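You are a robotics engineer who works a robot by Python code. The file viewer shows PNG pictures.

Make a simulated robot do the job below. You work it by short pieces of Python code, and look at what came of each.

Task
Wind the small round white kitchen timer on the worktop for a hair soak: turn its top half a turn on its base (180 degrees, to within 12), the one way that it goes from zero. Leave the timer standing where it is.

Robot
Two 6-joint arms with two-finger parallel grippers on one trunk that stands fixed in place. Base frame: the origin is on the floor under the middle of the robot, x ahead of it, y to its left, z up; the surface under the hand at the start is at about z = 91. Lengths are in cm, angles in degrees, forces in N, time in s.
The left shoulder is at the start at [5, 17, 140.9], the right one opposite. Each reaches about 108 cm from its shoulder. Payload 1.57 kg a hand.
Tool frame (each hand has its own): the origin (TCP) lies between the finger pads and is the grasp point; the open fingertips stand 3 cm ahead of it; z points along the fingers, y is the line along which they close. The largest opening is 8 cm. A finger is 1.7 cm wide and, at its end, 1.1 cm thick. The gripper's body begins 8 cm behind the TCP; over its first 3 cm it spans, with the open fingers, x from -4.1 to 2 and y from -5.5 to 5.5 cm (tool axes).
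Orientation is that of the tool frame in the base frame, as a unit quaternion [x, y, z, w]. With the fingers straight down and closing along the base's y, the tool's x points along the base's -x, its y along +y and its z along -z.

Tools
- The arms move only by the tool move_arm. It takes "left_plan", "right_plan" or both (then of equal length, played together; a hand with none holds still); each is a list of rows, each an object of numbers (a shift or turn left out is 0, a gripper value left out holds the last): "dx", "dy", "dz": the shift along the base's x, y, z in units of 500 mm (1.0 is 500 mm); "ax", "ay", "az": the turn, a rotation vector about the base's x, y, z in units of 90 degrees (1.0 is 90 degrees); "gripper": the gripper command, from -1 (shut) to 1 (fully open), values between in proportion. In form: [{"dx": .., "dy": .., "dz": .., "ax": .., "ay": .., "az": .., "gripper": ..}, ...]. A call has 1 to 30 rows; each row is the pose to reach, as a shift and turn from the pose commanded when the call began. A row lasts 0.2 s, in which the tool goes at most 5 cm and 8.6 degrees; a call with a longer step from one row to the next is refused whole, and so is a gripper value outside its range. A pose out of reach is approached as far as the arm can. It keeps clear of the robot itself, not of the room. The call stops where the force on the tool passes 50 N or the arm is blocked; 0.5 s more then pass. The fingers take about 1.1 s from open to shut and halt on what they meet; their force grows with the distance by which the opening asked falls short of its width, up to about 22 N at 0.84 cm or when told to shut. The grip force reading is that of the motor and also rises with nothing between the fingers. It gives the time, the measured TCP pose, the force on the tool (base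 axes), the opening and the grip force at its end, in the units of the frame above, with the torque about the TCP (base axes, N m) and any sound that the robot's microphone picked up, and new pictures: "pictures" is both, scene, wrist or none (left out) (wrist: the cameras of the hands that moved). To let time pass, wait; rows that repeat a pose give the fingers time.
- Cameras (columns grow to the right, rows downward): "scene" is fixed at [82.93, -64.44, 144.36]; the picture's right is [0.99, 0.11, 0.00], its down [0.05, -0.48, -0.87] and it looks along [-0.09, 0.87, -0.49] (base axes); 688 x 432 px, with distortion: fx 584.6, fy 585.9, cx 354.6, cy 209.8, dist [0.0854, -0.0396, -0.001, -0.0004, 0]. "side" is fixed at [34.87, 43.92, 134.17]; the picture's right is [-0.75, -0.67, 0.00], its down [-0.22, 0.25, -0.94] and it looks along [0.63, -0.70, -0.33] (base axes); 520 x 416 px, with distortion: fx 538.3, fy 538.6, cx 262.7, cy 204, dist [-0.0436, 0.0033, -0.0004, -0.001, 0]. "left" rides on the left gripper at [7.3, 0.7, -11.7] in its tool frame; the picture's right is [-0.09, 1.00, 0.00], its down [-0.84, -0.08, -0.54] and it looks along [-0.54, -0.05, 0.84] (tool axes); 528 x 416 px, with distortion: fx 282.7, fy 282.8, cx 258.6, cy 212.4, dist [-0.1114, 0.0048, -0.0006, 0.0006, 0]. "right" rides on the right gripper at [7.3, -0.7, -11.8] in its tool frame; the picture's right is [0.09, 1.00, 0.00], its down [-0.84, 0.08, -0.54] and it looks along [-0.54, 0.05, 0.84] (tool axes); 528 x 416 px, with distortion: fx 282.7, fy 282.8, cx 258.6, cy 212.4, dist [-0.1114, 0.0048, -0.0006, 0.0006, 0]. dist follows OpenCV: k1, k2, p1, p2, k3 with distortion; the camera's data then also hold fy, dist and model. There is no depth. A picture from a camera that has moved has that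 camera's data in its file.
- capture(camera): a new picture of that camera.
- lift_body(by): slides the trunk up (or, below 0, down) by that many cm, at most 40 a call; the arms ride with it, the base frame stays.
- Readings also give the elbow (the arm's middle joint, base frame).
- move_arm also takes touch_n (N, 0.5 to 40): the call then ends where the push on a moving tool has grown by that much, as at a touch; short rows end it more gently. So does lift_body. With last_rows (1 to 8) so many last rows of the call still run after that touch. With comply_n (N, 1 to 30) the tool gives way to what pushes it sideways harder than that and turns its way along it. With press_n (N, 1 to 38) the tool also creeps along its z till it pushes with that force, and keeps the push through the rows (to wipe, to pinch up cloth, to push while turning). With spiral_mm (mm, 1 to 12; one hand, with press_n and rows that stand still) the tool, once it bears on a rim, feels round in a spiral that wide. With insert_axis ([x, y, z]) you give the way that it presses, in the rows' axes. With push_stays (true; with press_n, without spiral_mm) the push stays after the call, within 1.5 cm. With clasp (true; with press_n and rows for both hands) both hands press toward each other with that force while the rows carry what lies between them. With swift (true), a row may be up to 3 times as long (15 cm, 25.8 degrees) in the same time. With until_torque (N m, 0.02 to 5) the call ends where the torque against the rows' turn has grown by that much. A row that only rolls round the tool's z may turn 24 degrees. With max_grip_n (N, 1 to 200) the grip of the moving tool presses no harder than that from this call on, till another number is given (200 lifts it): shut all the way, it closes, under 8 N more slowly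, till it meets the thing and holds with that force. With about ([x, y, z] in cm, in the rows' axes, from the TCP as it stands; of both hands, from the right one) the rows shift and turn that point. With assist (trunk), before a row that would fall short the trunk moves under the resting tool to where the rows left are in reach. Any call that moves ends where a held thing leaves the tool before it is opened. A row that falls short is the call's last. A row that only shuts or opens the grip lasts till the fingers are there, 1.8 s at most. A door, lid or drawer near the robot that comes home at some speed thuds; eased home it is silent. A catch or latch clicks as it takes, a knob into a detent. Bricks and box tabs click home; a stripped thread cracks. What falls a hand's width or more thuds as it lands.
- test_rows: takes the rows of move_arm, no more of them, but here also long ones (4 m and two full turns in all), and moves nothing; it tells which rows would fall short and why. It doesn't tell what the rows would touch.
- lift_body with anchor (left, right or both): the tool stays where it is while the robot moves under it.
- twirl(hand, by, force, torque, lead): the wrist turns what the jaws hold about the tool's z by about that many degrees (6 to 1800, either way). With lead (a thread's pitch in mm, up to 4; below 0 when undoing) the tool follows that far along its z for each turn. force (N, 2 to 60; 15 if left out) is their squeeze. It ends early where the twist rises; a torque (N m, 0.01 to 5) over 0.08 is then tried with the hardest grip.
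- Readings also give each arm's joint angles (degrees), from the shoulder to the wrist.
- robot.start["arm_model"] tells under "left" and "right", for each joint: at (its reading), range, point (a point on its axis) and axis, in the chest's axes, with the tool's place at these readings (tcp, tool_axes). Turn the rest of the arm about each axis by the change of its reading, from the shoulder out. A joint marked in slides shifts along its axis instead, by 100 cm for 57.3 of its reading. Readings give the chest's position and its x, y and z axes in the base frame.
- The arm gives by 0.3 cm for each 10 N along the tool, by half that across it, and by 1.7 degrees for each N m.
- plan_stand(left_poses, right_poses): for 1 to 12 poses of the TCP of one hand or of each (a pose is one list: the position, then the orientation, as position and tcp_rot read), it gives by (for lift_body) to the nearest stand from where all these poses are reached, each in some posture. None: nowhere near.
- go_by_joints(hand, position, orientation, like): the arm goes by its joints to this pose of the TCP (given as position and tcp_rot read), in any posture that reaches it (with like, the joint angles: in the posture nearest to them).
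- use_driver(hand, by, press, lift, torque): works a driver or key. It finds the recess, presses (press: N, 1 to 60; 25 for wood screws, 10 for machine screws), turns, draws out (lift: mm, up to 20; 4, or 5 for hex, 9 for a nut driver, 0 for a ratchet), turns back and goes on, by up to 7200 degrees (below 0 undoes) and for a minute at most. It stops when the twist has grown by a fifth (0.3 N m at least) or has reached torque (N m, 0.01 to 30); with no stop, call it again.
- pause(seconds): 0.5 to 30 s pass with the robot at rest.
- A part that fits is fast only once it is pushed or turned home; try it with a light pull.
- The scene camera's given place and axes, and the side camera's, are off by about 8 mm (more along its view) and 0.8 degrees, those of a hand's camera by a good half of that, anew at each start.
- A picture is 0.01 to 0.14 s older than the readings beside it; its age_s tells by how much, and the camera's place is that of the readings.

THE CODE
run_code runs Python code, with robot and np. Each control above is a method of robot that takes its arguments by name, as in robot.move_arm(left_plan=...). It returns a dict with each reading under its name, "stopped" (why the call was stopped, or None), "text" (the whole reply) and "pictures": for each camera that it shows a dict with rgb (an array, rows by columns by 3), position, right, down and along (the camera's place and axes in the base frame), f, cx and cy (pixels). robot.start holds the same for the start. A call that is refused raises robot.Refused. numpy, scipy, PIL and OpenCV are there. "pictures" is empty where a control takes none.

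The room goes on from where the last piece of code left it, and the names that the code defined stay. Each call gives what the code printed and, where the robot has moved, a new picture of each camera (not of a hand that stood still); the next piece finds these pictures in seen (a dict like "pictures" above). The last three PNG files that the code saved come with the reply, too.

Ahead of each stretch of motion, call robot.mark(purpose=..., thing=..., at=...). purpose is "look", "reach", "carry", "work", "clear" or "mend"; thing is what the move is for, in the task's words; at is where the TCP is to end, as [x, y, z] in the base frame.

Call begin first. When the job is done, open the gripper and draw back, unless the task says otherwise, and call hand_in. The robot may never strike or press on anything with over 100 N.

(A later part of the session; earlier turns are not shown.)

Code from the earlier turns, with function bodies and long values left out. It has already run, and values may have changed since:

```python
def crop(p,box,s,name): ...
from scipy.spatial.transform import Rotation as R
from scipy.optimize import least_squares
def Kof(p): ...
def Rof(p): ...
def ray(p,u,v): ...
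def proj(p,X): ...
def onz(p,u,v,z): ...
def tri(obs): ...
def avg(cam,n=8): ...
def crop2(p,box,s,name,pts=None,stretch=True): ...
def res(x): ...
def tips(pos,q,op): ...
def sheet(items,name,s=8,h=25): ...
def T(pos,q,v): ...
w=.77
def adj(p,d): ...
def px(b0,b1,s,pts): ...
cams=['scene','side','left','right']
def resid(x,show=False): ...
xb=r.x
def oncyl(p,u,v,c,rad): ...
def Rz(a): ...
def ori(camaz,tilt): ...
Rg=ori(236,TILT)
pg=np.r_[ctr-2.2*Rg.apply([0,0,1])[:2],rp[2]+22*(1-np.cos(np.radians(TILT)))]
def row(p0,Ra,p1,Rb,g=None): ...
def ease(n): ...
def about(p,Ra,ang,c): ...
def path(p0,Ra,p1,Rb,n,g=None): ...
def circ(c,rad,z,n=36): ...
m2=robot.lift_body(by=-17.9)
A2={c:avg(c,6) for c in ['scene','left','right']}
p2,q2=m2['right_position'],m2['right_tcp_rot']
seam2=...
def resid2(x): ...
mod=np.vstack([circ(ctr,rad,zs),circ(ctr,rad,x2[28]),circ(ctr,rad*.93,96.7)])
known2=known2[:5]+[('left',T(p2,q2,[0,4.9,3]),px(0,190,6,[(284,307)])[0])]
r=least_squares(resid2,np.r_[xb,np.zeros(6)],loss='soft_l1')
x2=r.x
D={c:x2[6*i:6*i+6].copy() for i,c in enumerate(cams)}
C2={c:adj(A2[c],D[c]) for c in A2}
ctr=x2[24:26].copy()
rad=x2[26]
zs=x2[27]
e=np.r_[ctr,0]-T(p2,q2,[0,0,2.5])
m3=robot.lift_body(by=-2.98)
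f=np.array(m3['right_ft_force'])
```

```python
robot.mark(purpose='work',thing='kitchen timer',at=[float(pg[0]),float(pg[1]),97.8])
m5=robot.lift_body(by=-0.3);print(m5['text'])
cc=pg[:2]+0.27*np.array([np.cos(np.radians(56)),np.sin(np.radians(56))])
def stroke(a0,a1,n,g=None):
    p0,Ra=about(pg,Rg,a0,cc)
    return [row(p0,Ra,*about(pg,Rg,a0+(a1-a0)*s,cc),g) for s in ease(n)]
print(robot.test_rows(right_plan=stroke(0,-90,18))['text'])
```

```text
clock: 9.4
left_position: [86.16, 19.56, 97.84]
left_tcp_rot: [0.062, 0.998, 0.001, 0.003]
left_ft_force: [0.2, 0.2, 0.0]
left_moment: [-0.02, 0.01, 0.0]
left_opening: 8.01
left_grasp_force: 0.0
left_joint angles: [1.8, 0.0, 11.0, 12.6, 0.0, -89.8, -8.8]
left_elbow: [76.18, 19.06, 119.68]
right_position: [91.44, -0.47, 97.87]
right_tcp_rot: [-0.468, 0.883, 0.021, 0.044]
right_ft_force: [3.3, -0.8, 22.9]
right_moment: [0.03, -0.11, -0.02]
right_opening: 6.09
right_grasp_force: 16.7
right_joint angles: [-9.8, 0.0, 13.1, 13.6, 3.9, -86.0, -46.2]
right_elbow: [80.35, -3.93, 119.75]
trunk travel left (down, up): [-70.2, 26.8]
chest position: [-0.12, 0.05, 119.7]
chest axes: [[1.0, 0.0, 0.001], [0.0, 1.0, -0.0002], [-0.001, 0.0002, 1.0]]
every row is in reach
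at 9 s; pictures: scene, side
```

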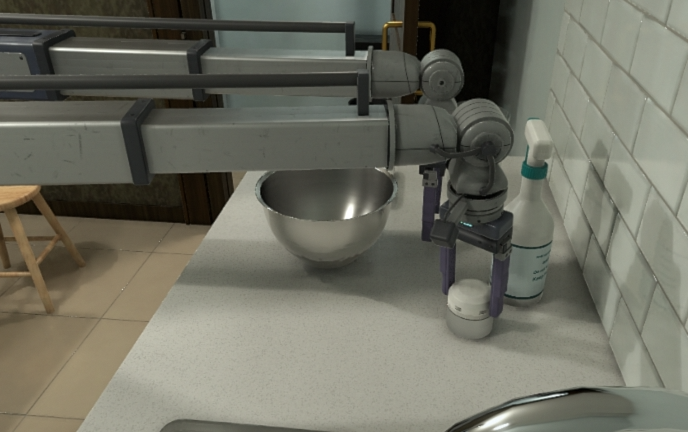

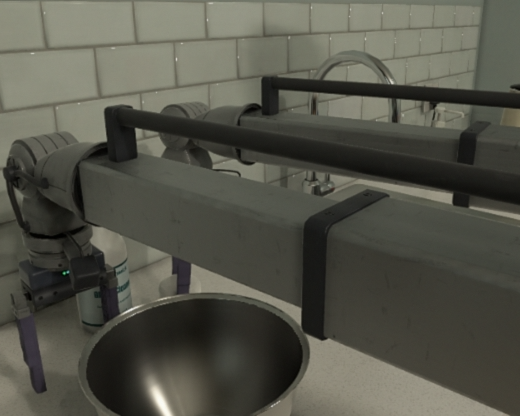

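```python
m6=robot.lift_body(by=0.13);print(m6['right_ft_force'],m6['right_position'],m6['stopped'])
if 5<m6['right_ft_force'][2]<18:
    m7=robot.move_arm(right_plan=stroke(0,-90,18),until_torque=0.35);print(m7['text'])
    A7={c:avg(c,4) for c in ['scene','left','right']}
    crop2(A7['right'],(150,95,370,275),4,'a.png');crop2(A7['scene'],(420,250,530,350),8,'b.png');crop2(A7['left'],(0,200,150,360),6,'c.png')
```

```text
[1.8, -1.9, 15.9] [91.6, -0.52, 97.9] None
clock: 13.9
left_position: [86.34, 19.6, 97.72]
left_tcp_rot: [0.062, 0.998, 0.0, 0.002]
left_ft_force: [0.8, 1.1, -0.1]
left_moment: [0.02, 0.04, -0.01]
left_opening: 8.01
left_grasp_force: 0.1
left_joint angles: [1.8, 0.0, 11.0, 12.6, 0.0, -89.8, -8.8]
left_elbow: [76.54, 19.32, 119.89]
right_position: [91.35, -0.14, 97.89]
right_tcp_rot: [0.292, 0.955, -0.015, 0.046]
right_ft_force: [1.4, 0.3, 9.3]
right_moment: [-0.23, 0.04, 0.03]
right_opening: 6.07
right_grasp_force: 16.7
right_joint angles: [-12.0, 0.0, 13.1, 13.6, -4.1, -86.1, 46.1]
right_elbow: [79.81, -1.34, 119.79]
right joints allow a turn about the tool's z of: [120.0, -210.0]
trunk travel left (down, up): [-70.3, 26.7]
chest position: [0.11, -0.02, 119.88]
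chest axes: [[1.0, 0.0, -0.0004], [0.0, 1.0, -0.0003], [0.0004, 0.0003, 1.0]]
at 14 s; pictures: scene, right, side, a.png, b.png, c.png
```

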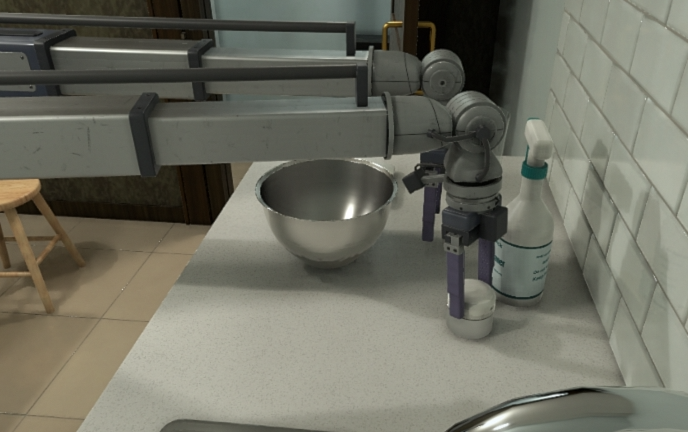

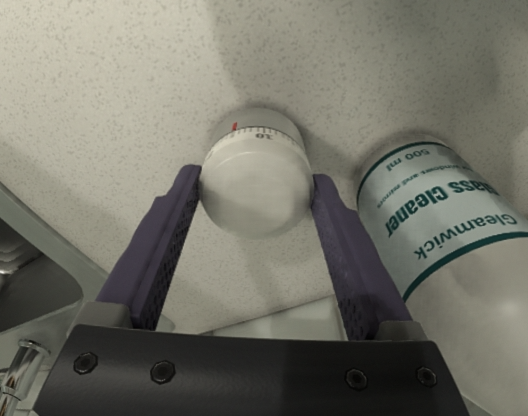

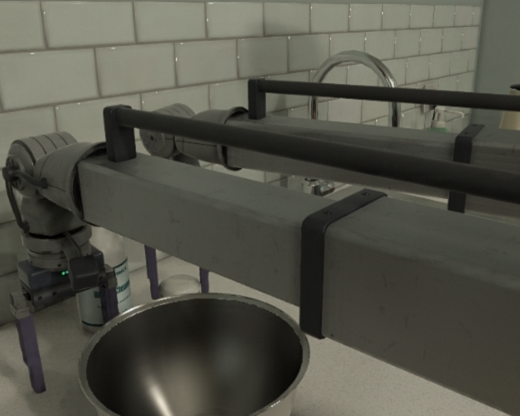

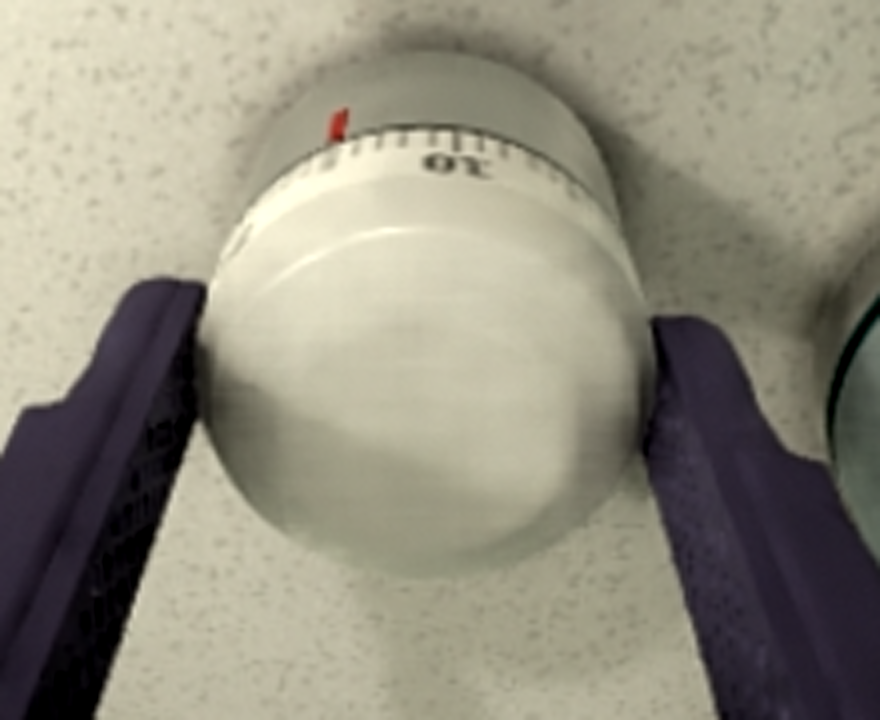

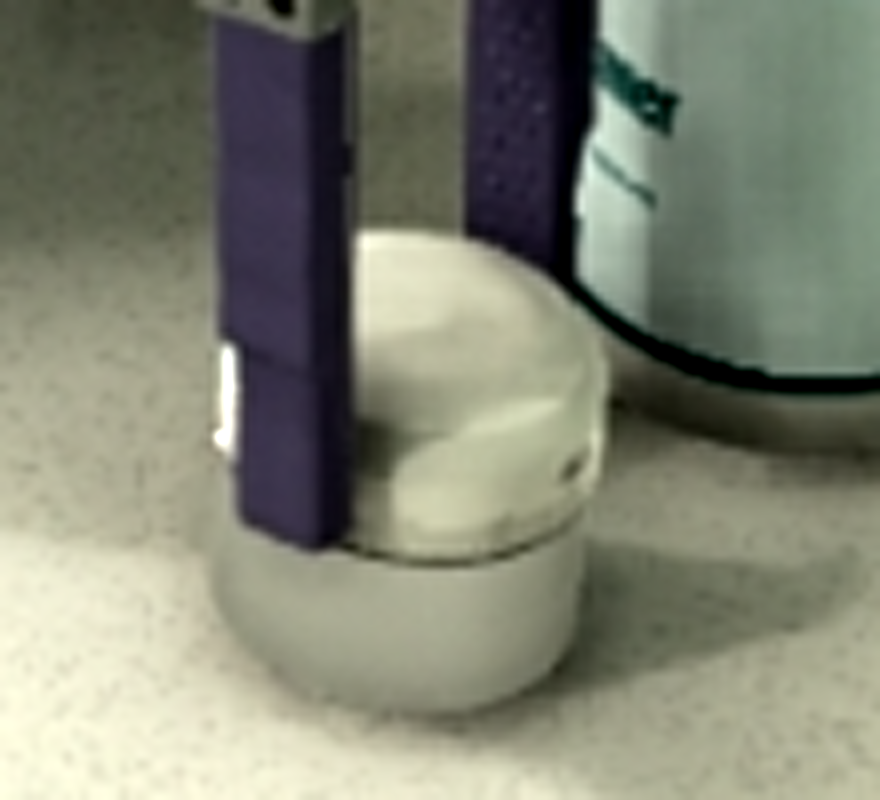

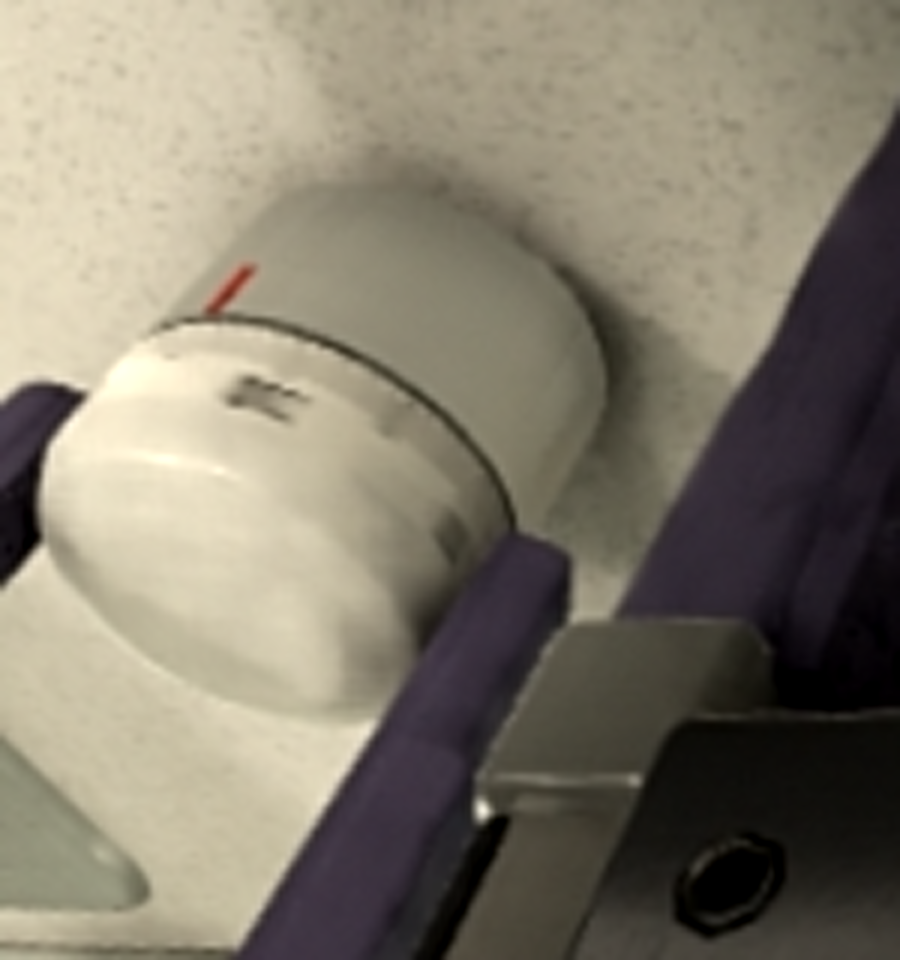

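```python
robot.mark(purpose='work',thing='kitchen timer',at=[float(pg[0]),float(pg[1]),97.8])
m8=robot.move_arm(right_plan=[dict(gripper=.88)],pictures='none');print(m8['right_opening'],m8['right_position'],m8['stopped'])
if m8['right_opening']>7.2:
    m9=robot.move_arm(right_plan=stroke(-90,0,16));print(m9['text'])
    if m9['stopped'] is None:
        m10=robot.move_arm(right_plan=[dict(gripper=-1)],max_grip_n=18);print(m10['text'])
        A10={c:avg(c,4) for c in ['scene','left','right']}
        crop2(A10['right'],(150,95,370,275),4,'a.png');crop2(A10['scene'],(420,250,530,350),8,'b.png');crop2(A10['left'],(0,200,150,360),6,'c.png')
```

```text
7.47 [91.45, -0.15, 97.83] None
clock: 19.5
left_position: [86.5, 19.65, 97.71]
left_tcp_rot: [0.062, 0.998, 0.0, 0.002]
left_ft_force: [0.1, -0.4, -0.4]
left_moment: [0.01, 0.03, -0.01]
left_opening: 8.01
left_grasp_force: 0.0
left_joint angles: [1.8, 0.0, 11.0, 12.6, 0.0, -89.8, -8.8]
left_elbow: [76.54, 19.32, 119.89]
right_position: [91.36, -0.47, 97.75]
right_tcp_rot: [-0.467, 0.883, 0.021, 0.041]
right_ft_force: [-0.2, 0.3, 0.2]
right_moment: [-0.03, -0.04, -0.01]
right_opening: 7.47
right_grasp_force: 0.0
right_joint angles: [-9.8, 0.0, 13.1, 13.5, 3.8, -86.2, -46.1]
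right_elbow: [80.1, -3.83, 120.01]
right joints allow a turn about the tool's z of: [210.0, -120.0]
trunk travel left (down, up): [-70.4, 26.6]
chest position: [0.21, -0.04, 119.86]
chest axes: [[1.0, 0.0, -0.0012], [0.0, 1.0, -0.0002], [0.0012, 0.0002, 1.0]]
clock: 20.6
left_position: [86.49, 19.65, 97.71]
left_tcp_rot: [0.062, 0.998, 0.0, 0.002]
left_ft_force: [0.0, 0.1, -0.2]
left_mean force: [-0.28, -0.12, -0.02]
left_moment: [0.01, 0.0, 0.0]
left_opening: 8.01
left_grasp_force: 0.1
left_joint angles: [1.8, 0.0, 11.0, 12.6, 0.0, -89.8, -8.8]
left_elbow: [76.54, 19.32, 119.89]
right_position: [91.38, -0.45, 97.75]
right_tcp_rot: [-0.467, 0.883, 0.021, 0.04]
right_ft_force: [-0.4, 0.5, -0.8]
right_mean force: [0.09, -0.39, -0.26]
right_moment: [-0.02, -0.03, 0.0]
right_opening: 6.09
right_grasp_force: 16.4
right_joint angles: [-9.9, 0.0, 13.1, 13.5, 3.8, -86.3, -46.1]
right_elbow: [80.1, -3.83, 120.01]
right joints allow a turn about the tool's z of: [210.0, -120.0]
trunk travel left (down, up): [-70.4, 26.6]
chest position: [0.21, -0.04, 119.86]
chest axes: [[1.0, 0.0, -0.0011], [0.0, 1.0, -0.0002], [0.0011, 0.0002, 1.0]]
at 21 s; pictures: scene, right, side, a.png, b.png, c.png
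```

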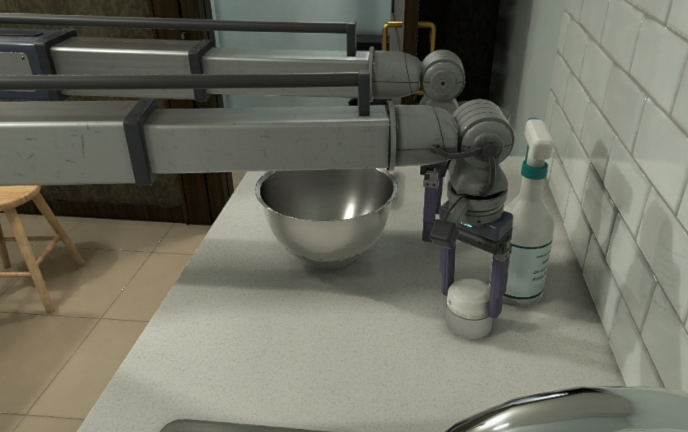

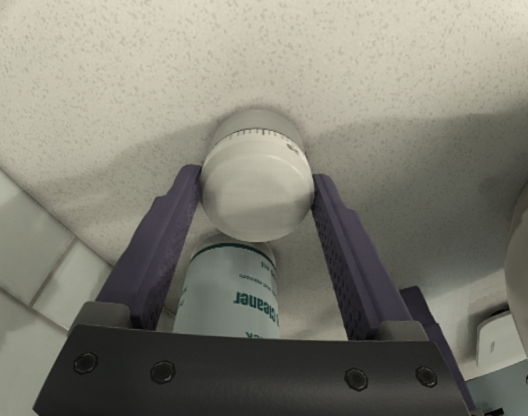

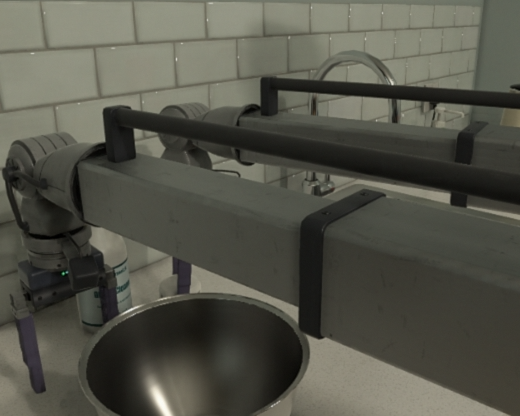

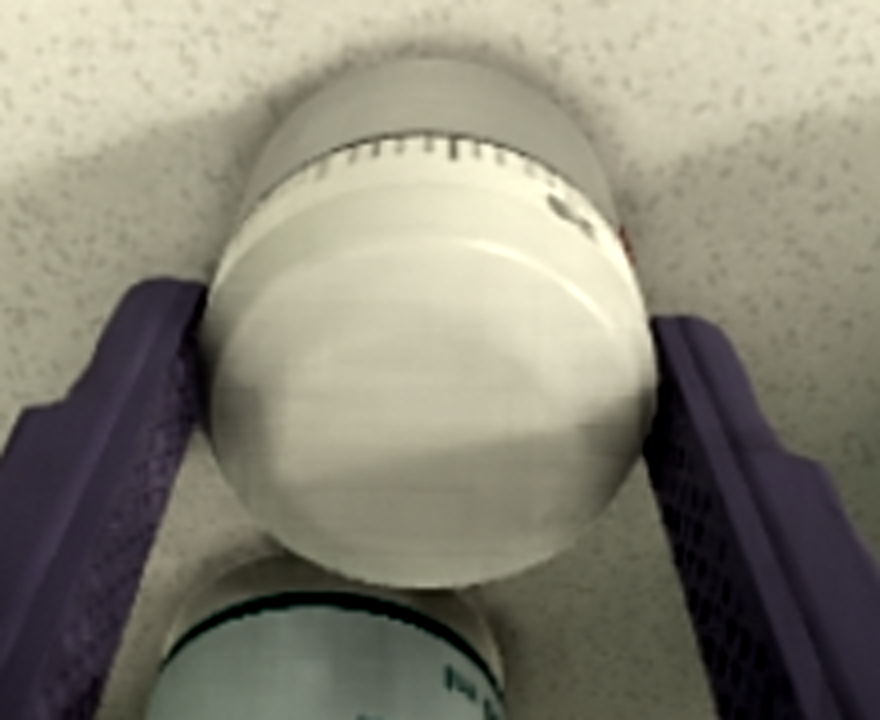

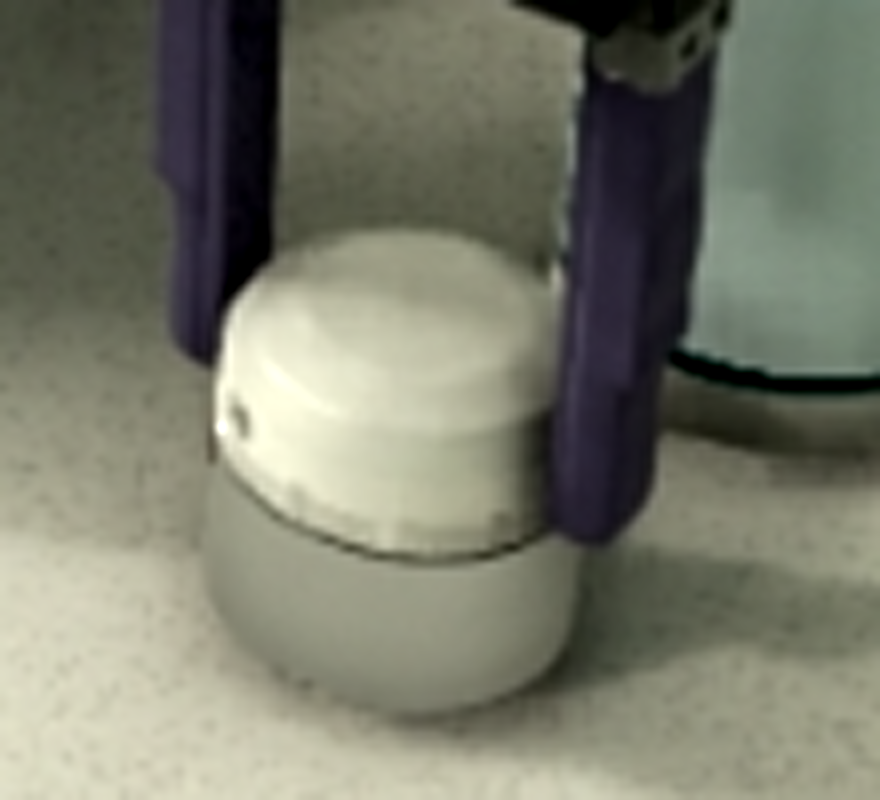

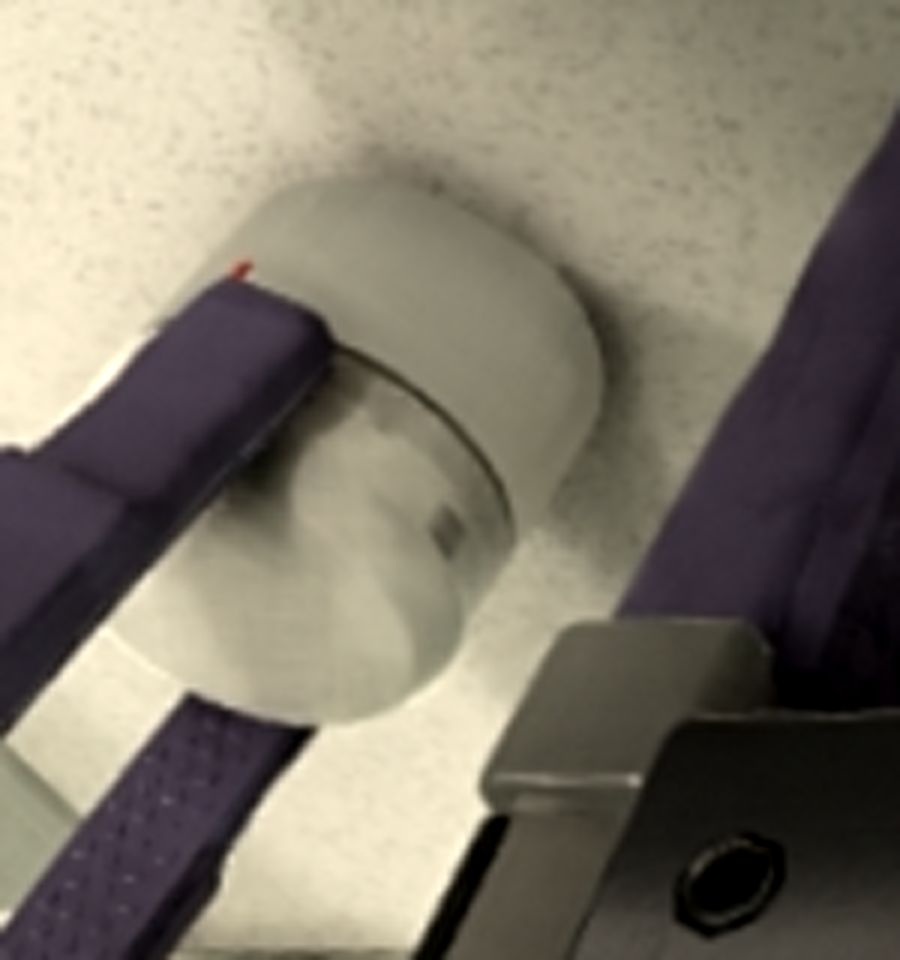

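```python
pe,_=about(pg,Rg,-91,cc)
robot.mark(purpose='work',thing='kitchen timer',at=[float(pe[0]),float(pe[1]),97.7])
m11=robot.lift_body(by=-0.16);print(m11['right_ft_force'],m11['right_position'],m11['stopped'])
rows=stroke(0,-91,18);t=robot.test_rows(right_plan=rows)['text'];print(t)
if 5<m11['right_ft_force'][2]<19 and t.startswith('every'):
    m12=robot.move_arm(right_plan=rows,until_torque=0.35);print(m12['text'])
    A12={c:avg(c,4) for c in ['scene','left','right']}
    crop2(A12['right'],(195,100,320,175),8,'a.png');crop2(A12['scene'],(420,250,530,350),8,'b.png');crop2(A12['left'],(0,200,150,360),6,'c.png')
```

```text
[1.6, -0.2, 18.2] [91.36, -0.45, 97.74] None
every row is in reach
clock: 25.1
left_position: [86.44, 19.58, 97.78]
left_tcp_rot: [0.062, 0.998, 0.0, 0.002]
left_ft_force: [-0.1, -0.3, 0.2]
left_moment: [0.0, -0.01, -0.01]
left_opening: 8.01
left_grasp_force: 0.2
left_joint angles: [1.7, 0.0, 11.0, 12.6, 0.0, -89.8, -8.8]
left_elbow: [76.02, 19.21, 119.98]
right_position: [91.32, -0.03, 97.96]
right_tcp_rot: [0.3, 0.953, -0.016, 0.048]
right_ft_force: [0.6, 1.2, 8.6]
right_moment: [-0.04, -0.04, 0.03]
right_opening: 6.08
right_grasp_force: 16.9
right_joint angles: [-12.1, 0.0, 13.1, 13.5, -4.3, -86.0, 47.2]
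right_elbow: [79.72, -1.06, 119.64]
right joints allow a turn about the tool's z of: [120.0, -220.0]
trunk travel left (down, up): [-70.2, 26.8]
chest position: [0.06, 0.0, 119.69]
chest axes: [[1.0, 0.0, -0.0004], [0.0, 1.0, -0.0004], [0.0004, 0.0004, 1.0]]
at 25 s; pictures: scene, right, side, a.png, b.png, c.png
```

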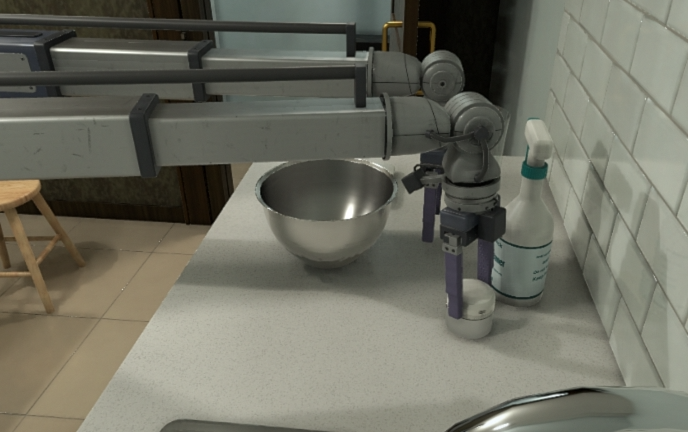

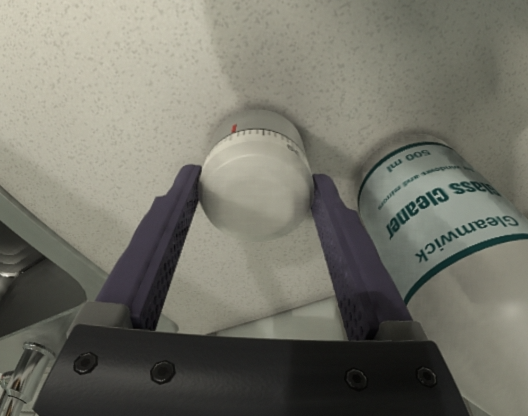

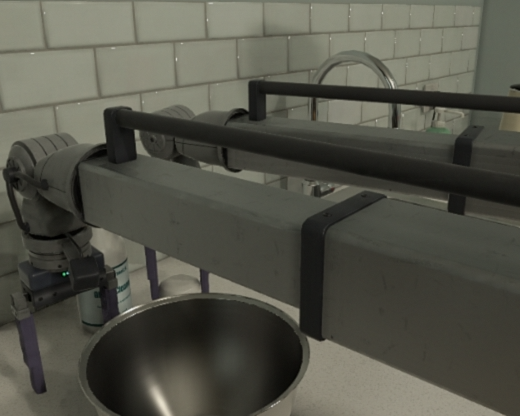

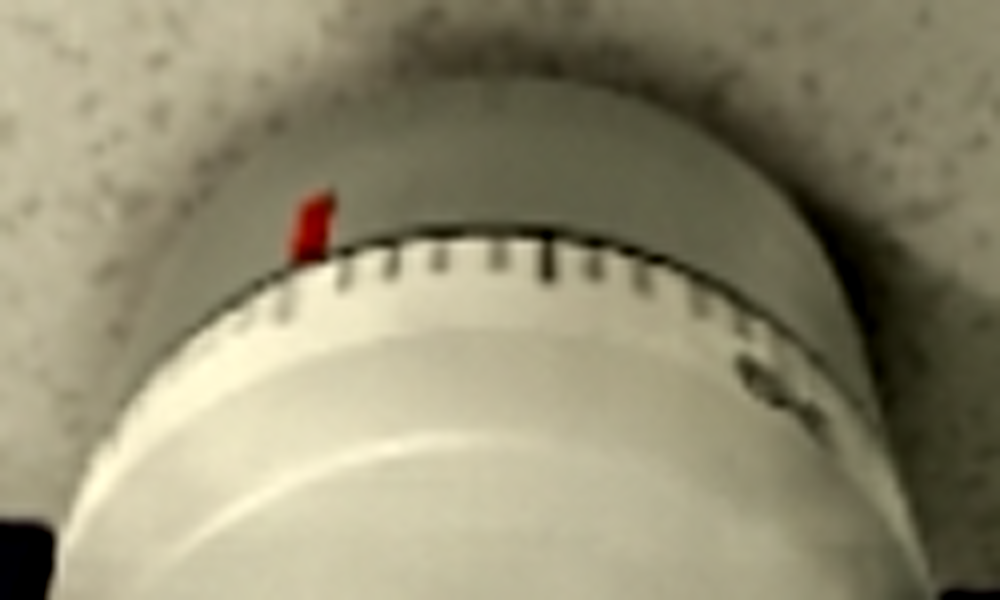

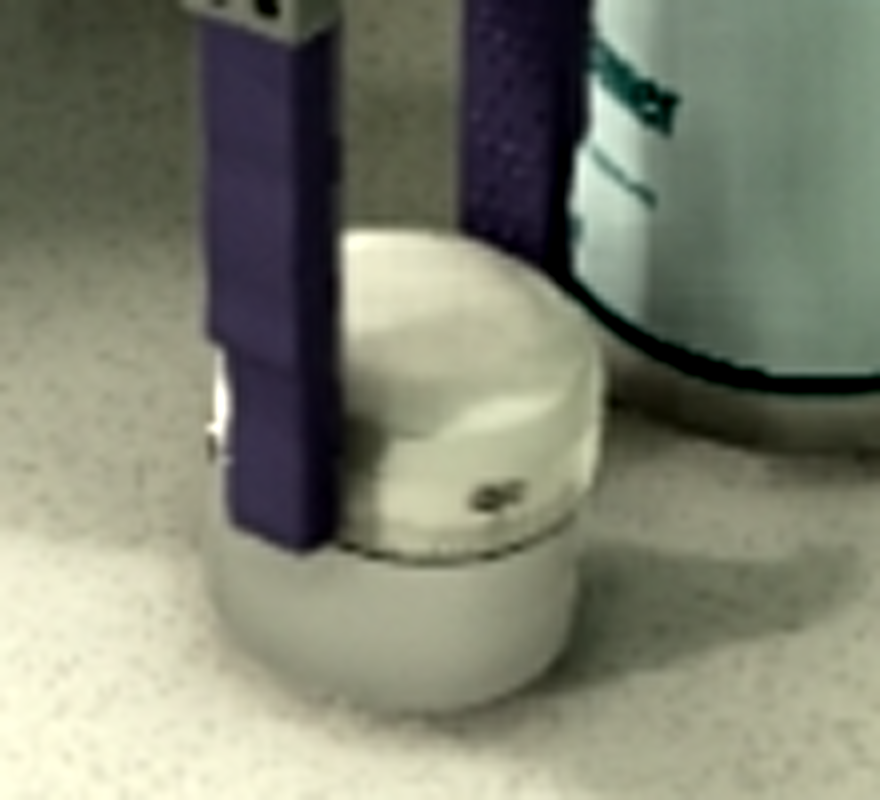

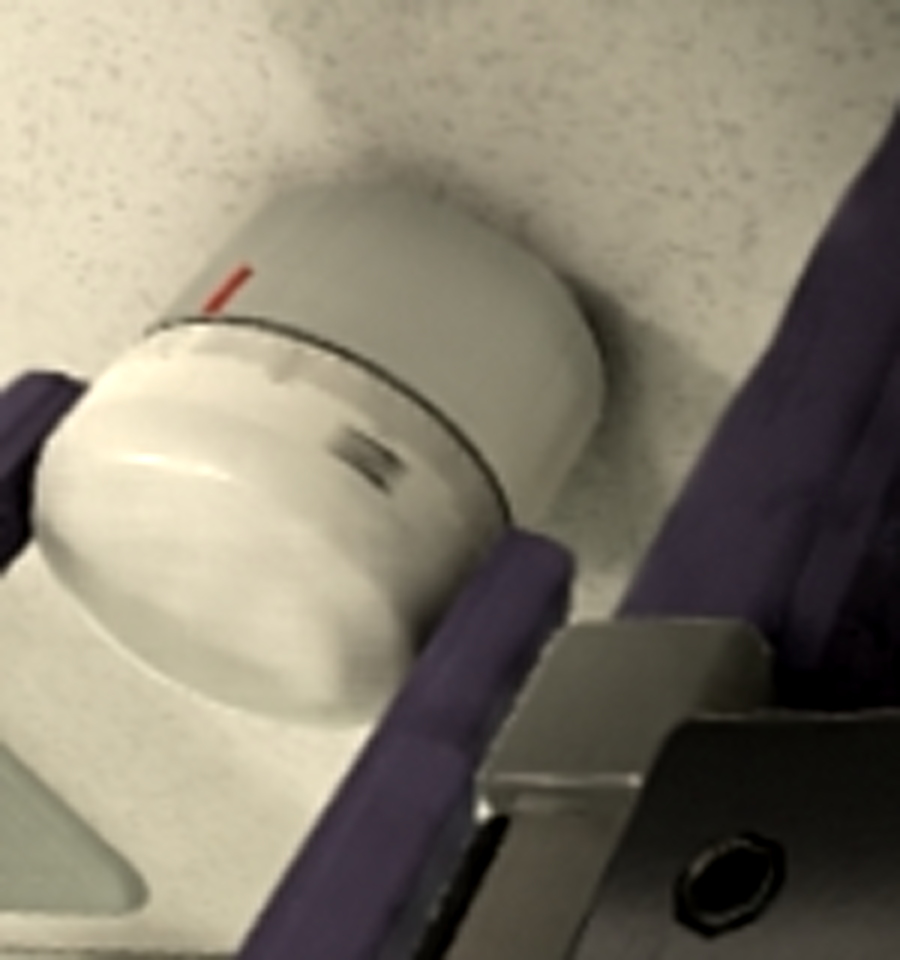

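```python
robot.mark(purpose='clear',thing='kitchen timer',at=[91.4,-0.1,111.7])
m13=robot.move_arm(right_plan=[dict(gripper=1)],pictures='none');print(m13['right_opening'],m13['stopped'])
if m13['right_opening']>7.6:
    m14=robot.lift_body(by=14);print(m14['text'])
    A14={c:avg(c,6) for c in ['scene','left','right']}; C14={c:adj(A14[c],D[c]) for c in A14}
    mod=np.vstack([circ(ctr,rad,zs,24)])
    u,v=proj(C14['right'],[*ctr,95])[0].astype(int);bR=(u-50,v-50,u+50,v+50);crop2(A14['right'],bR,9,'a.png')
    crop2(A14['scene'],(435,270,510,350),12,'b.png',proj(C14['scene'],mod))
    u,v=proj(C14['left'],[*ctr,95])[0].astype(int);bL=(u-40,v-40,u+40,v+40);crop2(A14['left'],bL,11,'c.png');print(bR,bL)
```

```text
7.99 None
clock: 28.4
left_position: [86.43, 19.72, 111.52]
left_tcp_rot: [0.062, 0.998, 0.0, 0.001]
left_ft_force: [-0.1, 0.0, 0.0]
left_moment: [0.0, -0.02, 0.02]
left_opening: 8.01
left_grasp_force: 0.0
left_joint angles: [1.8, 0.0, 11.0, 12.6, 0.0, -89.8, -8.8]
left_elbow: [76.42, 19.29, 133.92]
right_position: [91.44, -0.01, 111.64]
right_tcp_rot: [0.3, 0.953, -0.016, 0.047]
right_ft_force: [-0.6, -0.2, 0.4]
right_moment: [0.0, 0.0, 0.0]
right_opening: 7.99
right_grasp_force: 0.1
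right_joint angles: [-12.1, 0.0, 13.1, 13.5, -4.3, -86.1, 47.3]
right_elbow: [79.74, -0.73, 133.38]
trunk travel left (down, up): [-84.2, 12.8]
chest position: [0.07, 0.07, 133.66]
chest axes: [[1.0, 0.0, -0.0013], [0.0, 1.0, -0.0003], [0.0013, 0.0003, 1.0]]
(np.int64(210), np.int64(60), np.int64(310), np.int64(160)) (np.int64(70), np.int64(161), np.int64(150), np.int64(241))
at 28 s; pictures: scene, right, left, side, a.png, b.png, c.png
```

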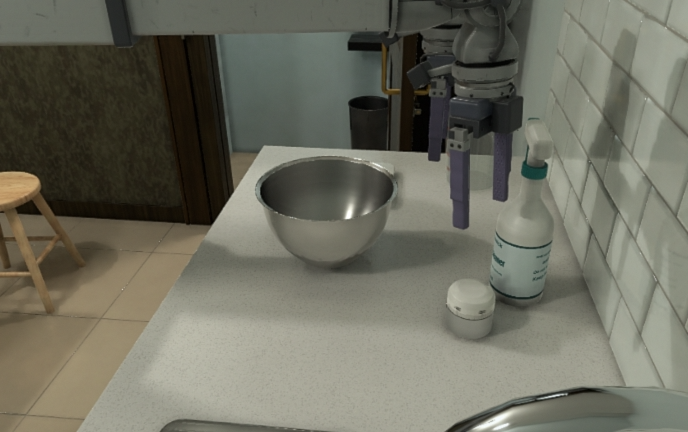

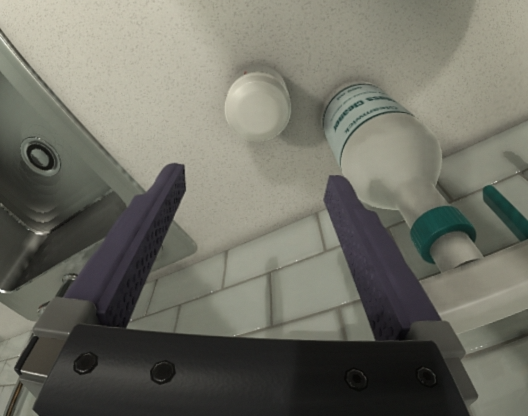

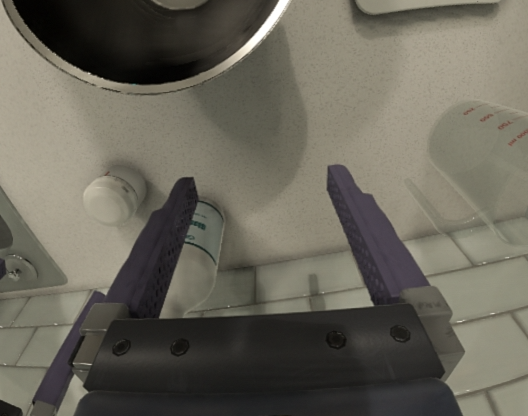

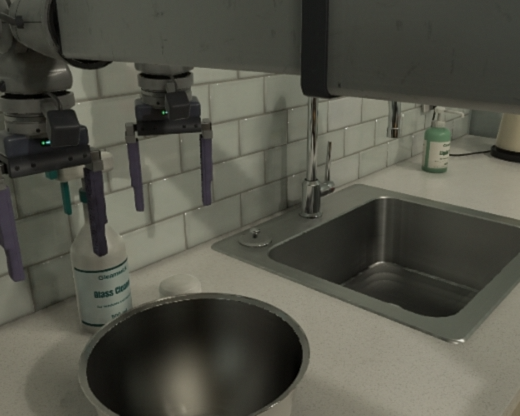

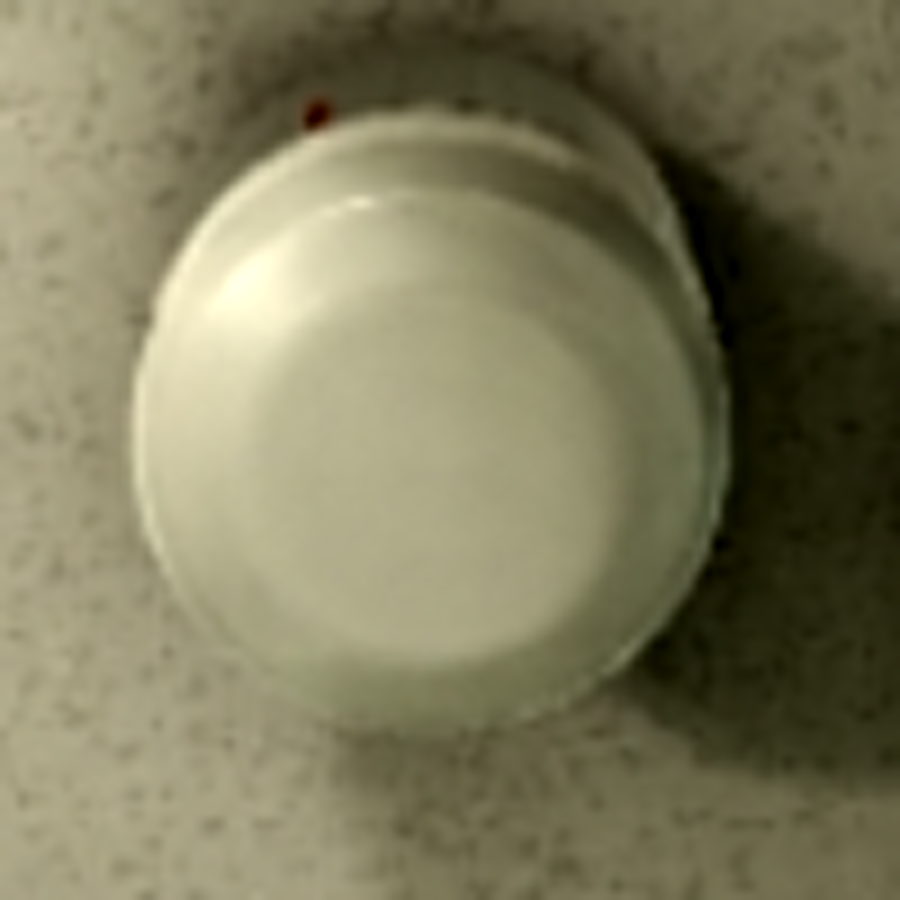

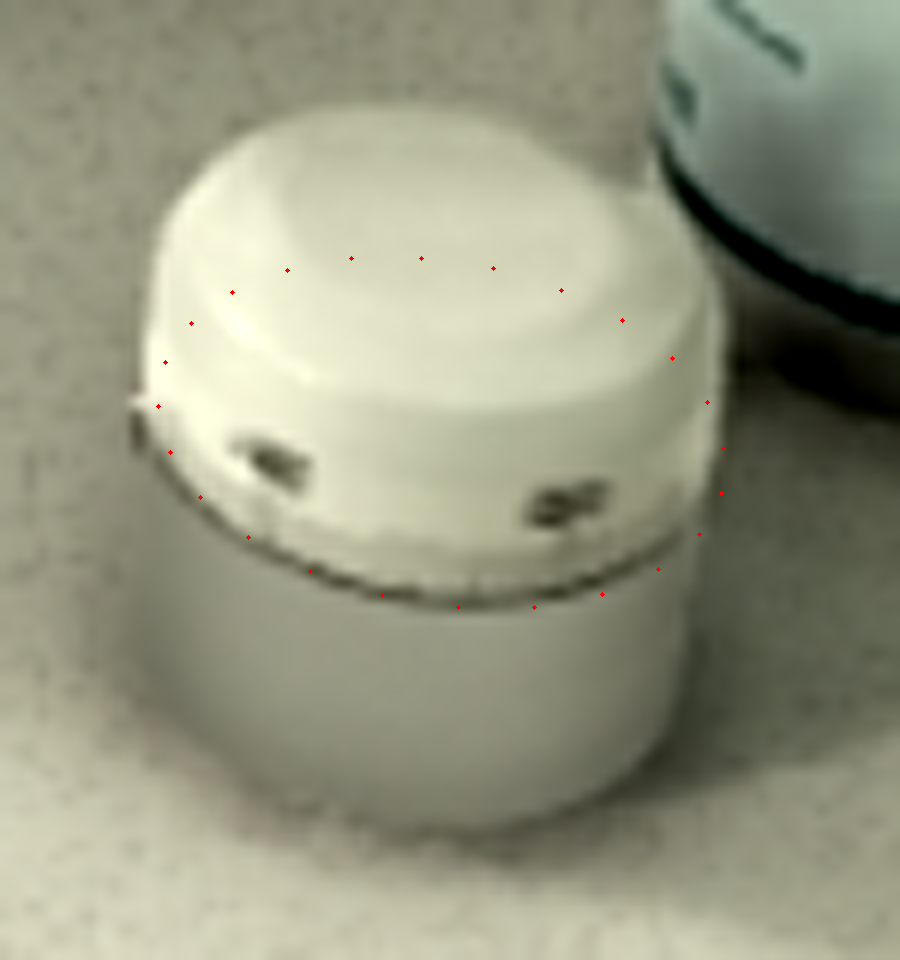

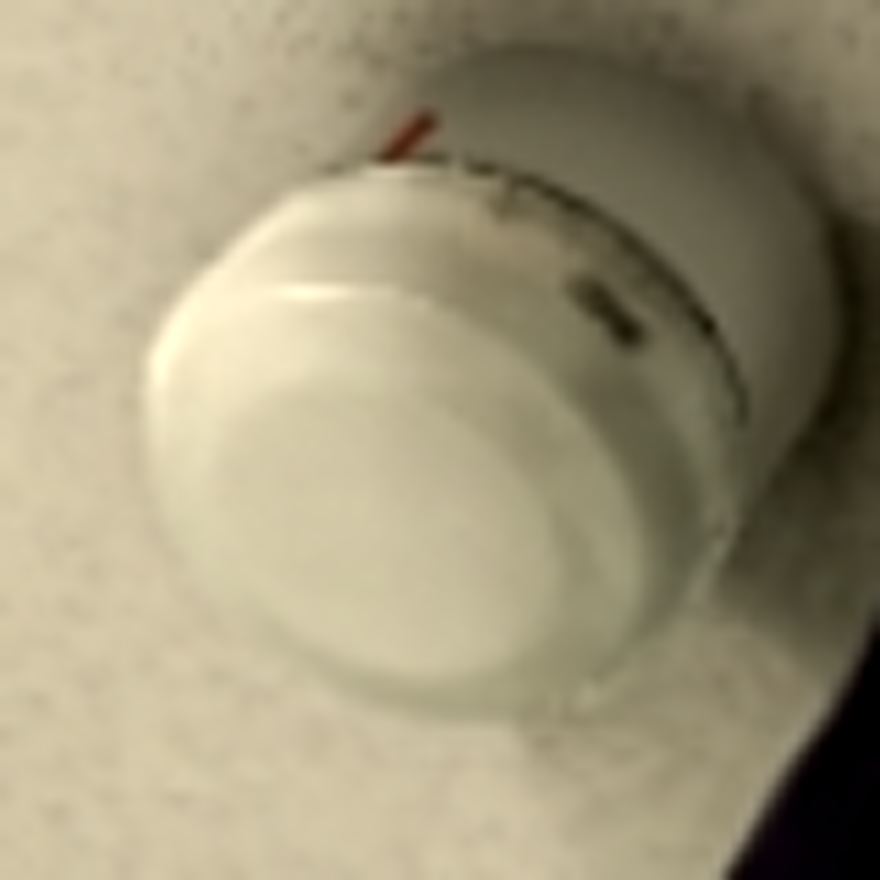

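Request:
hand_in()

```text
Handed in.
```

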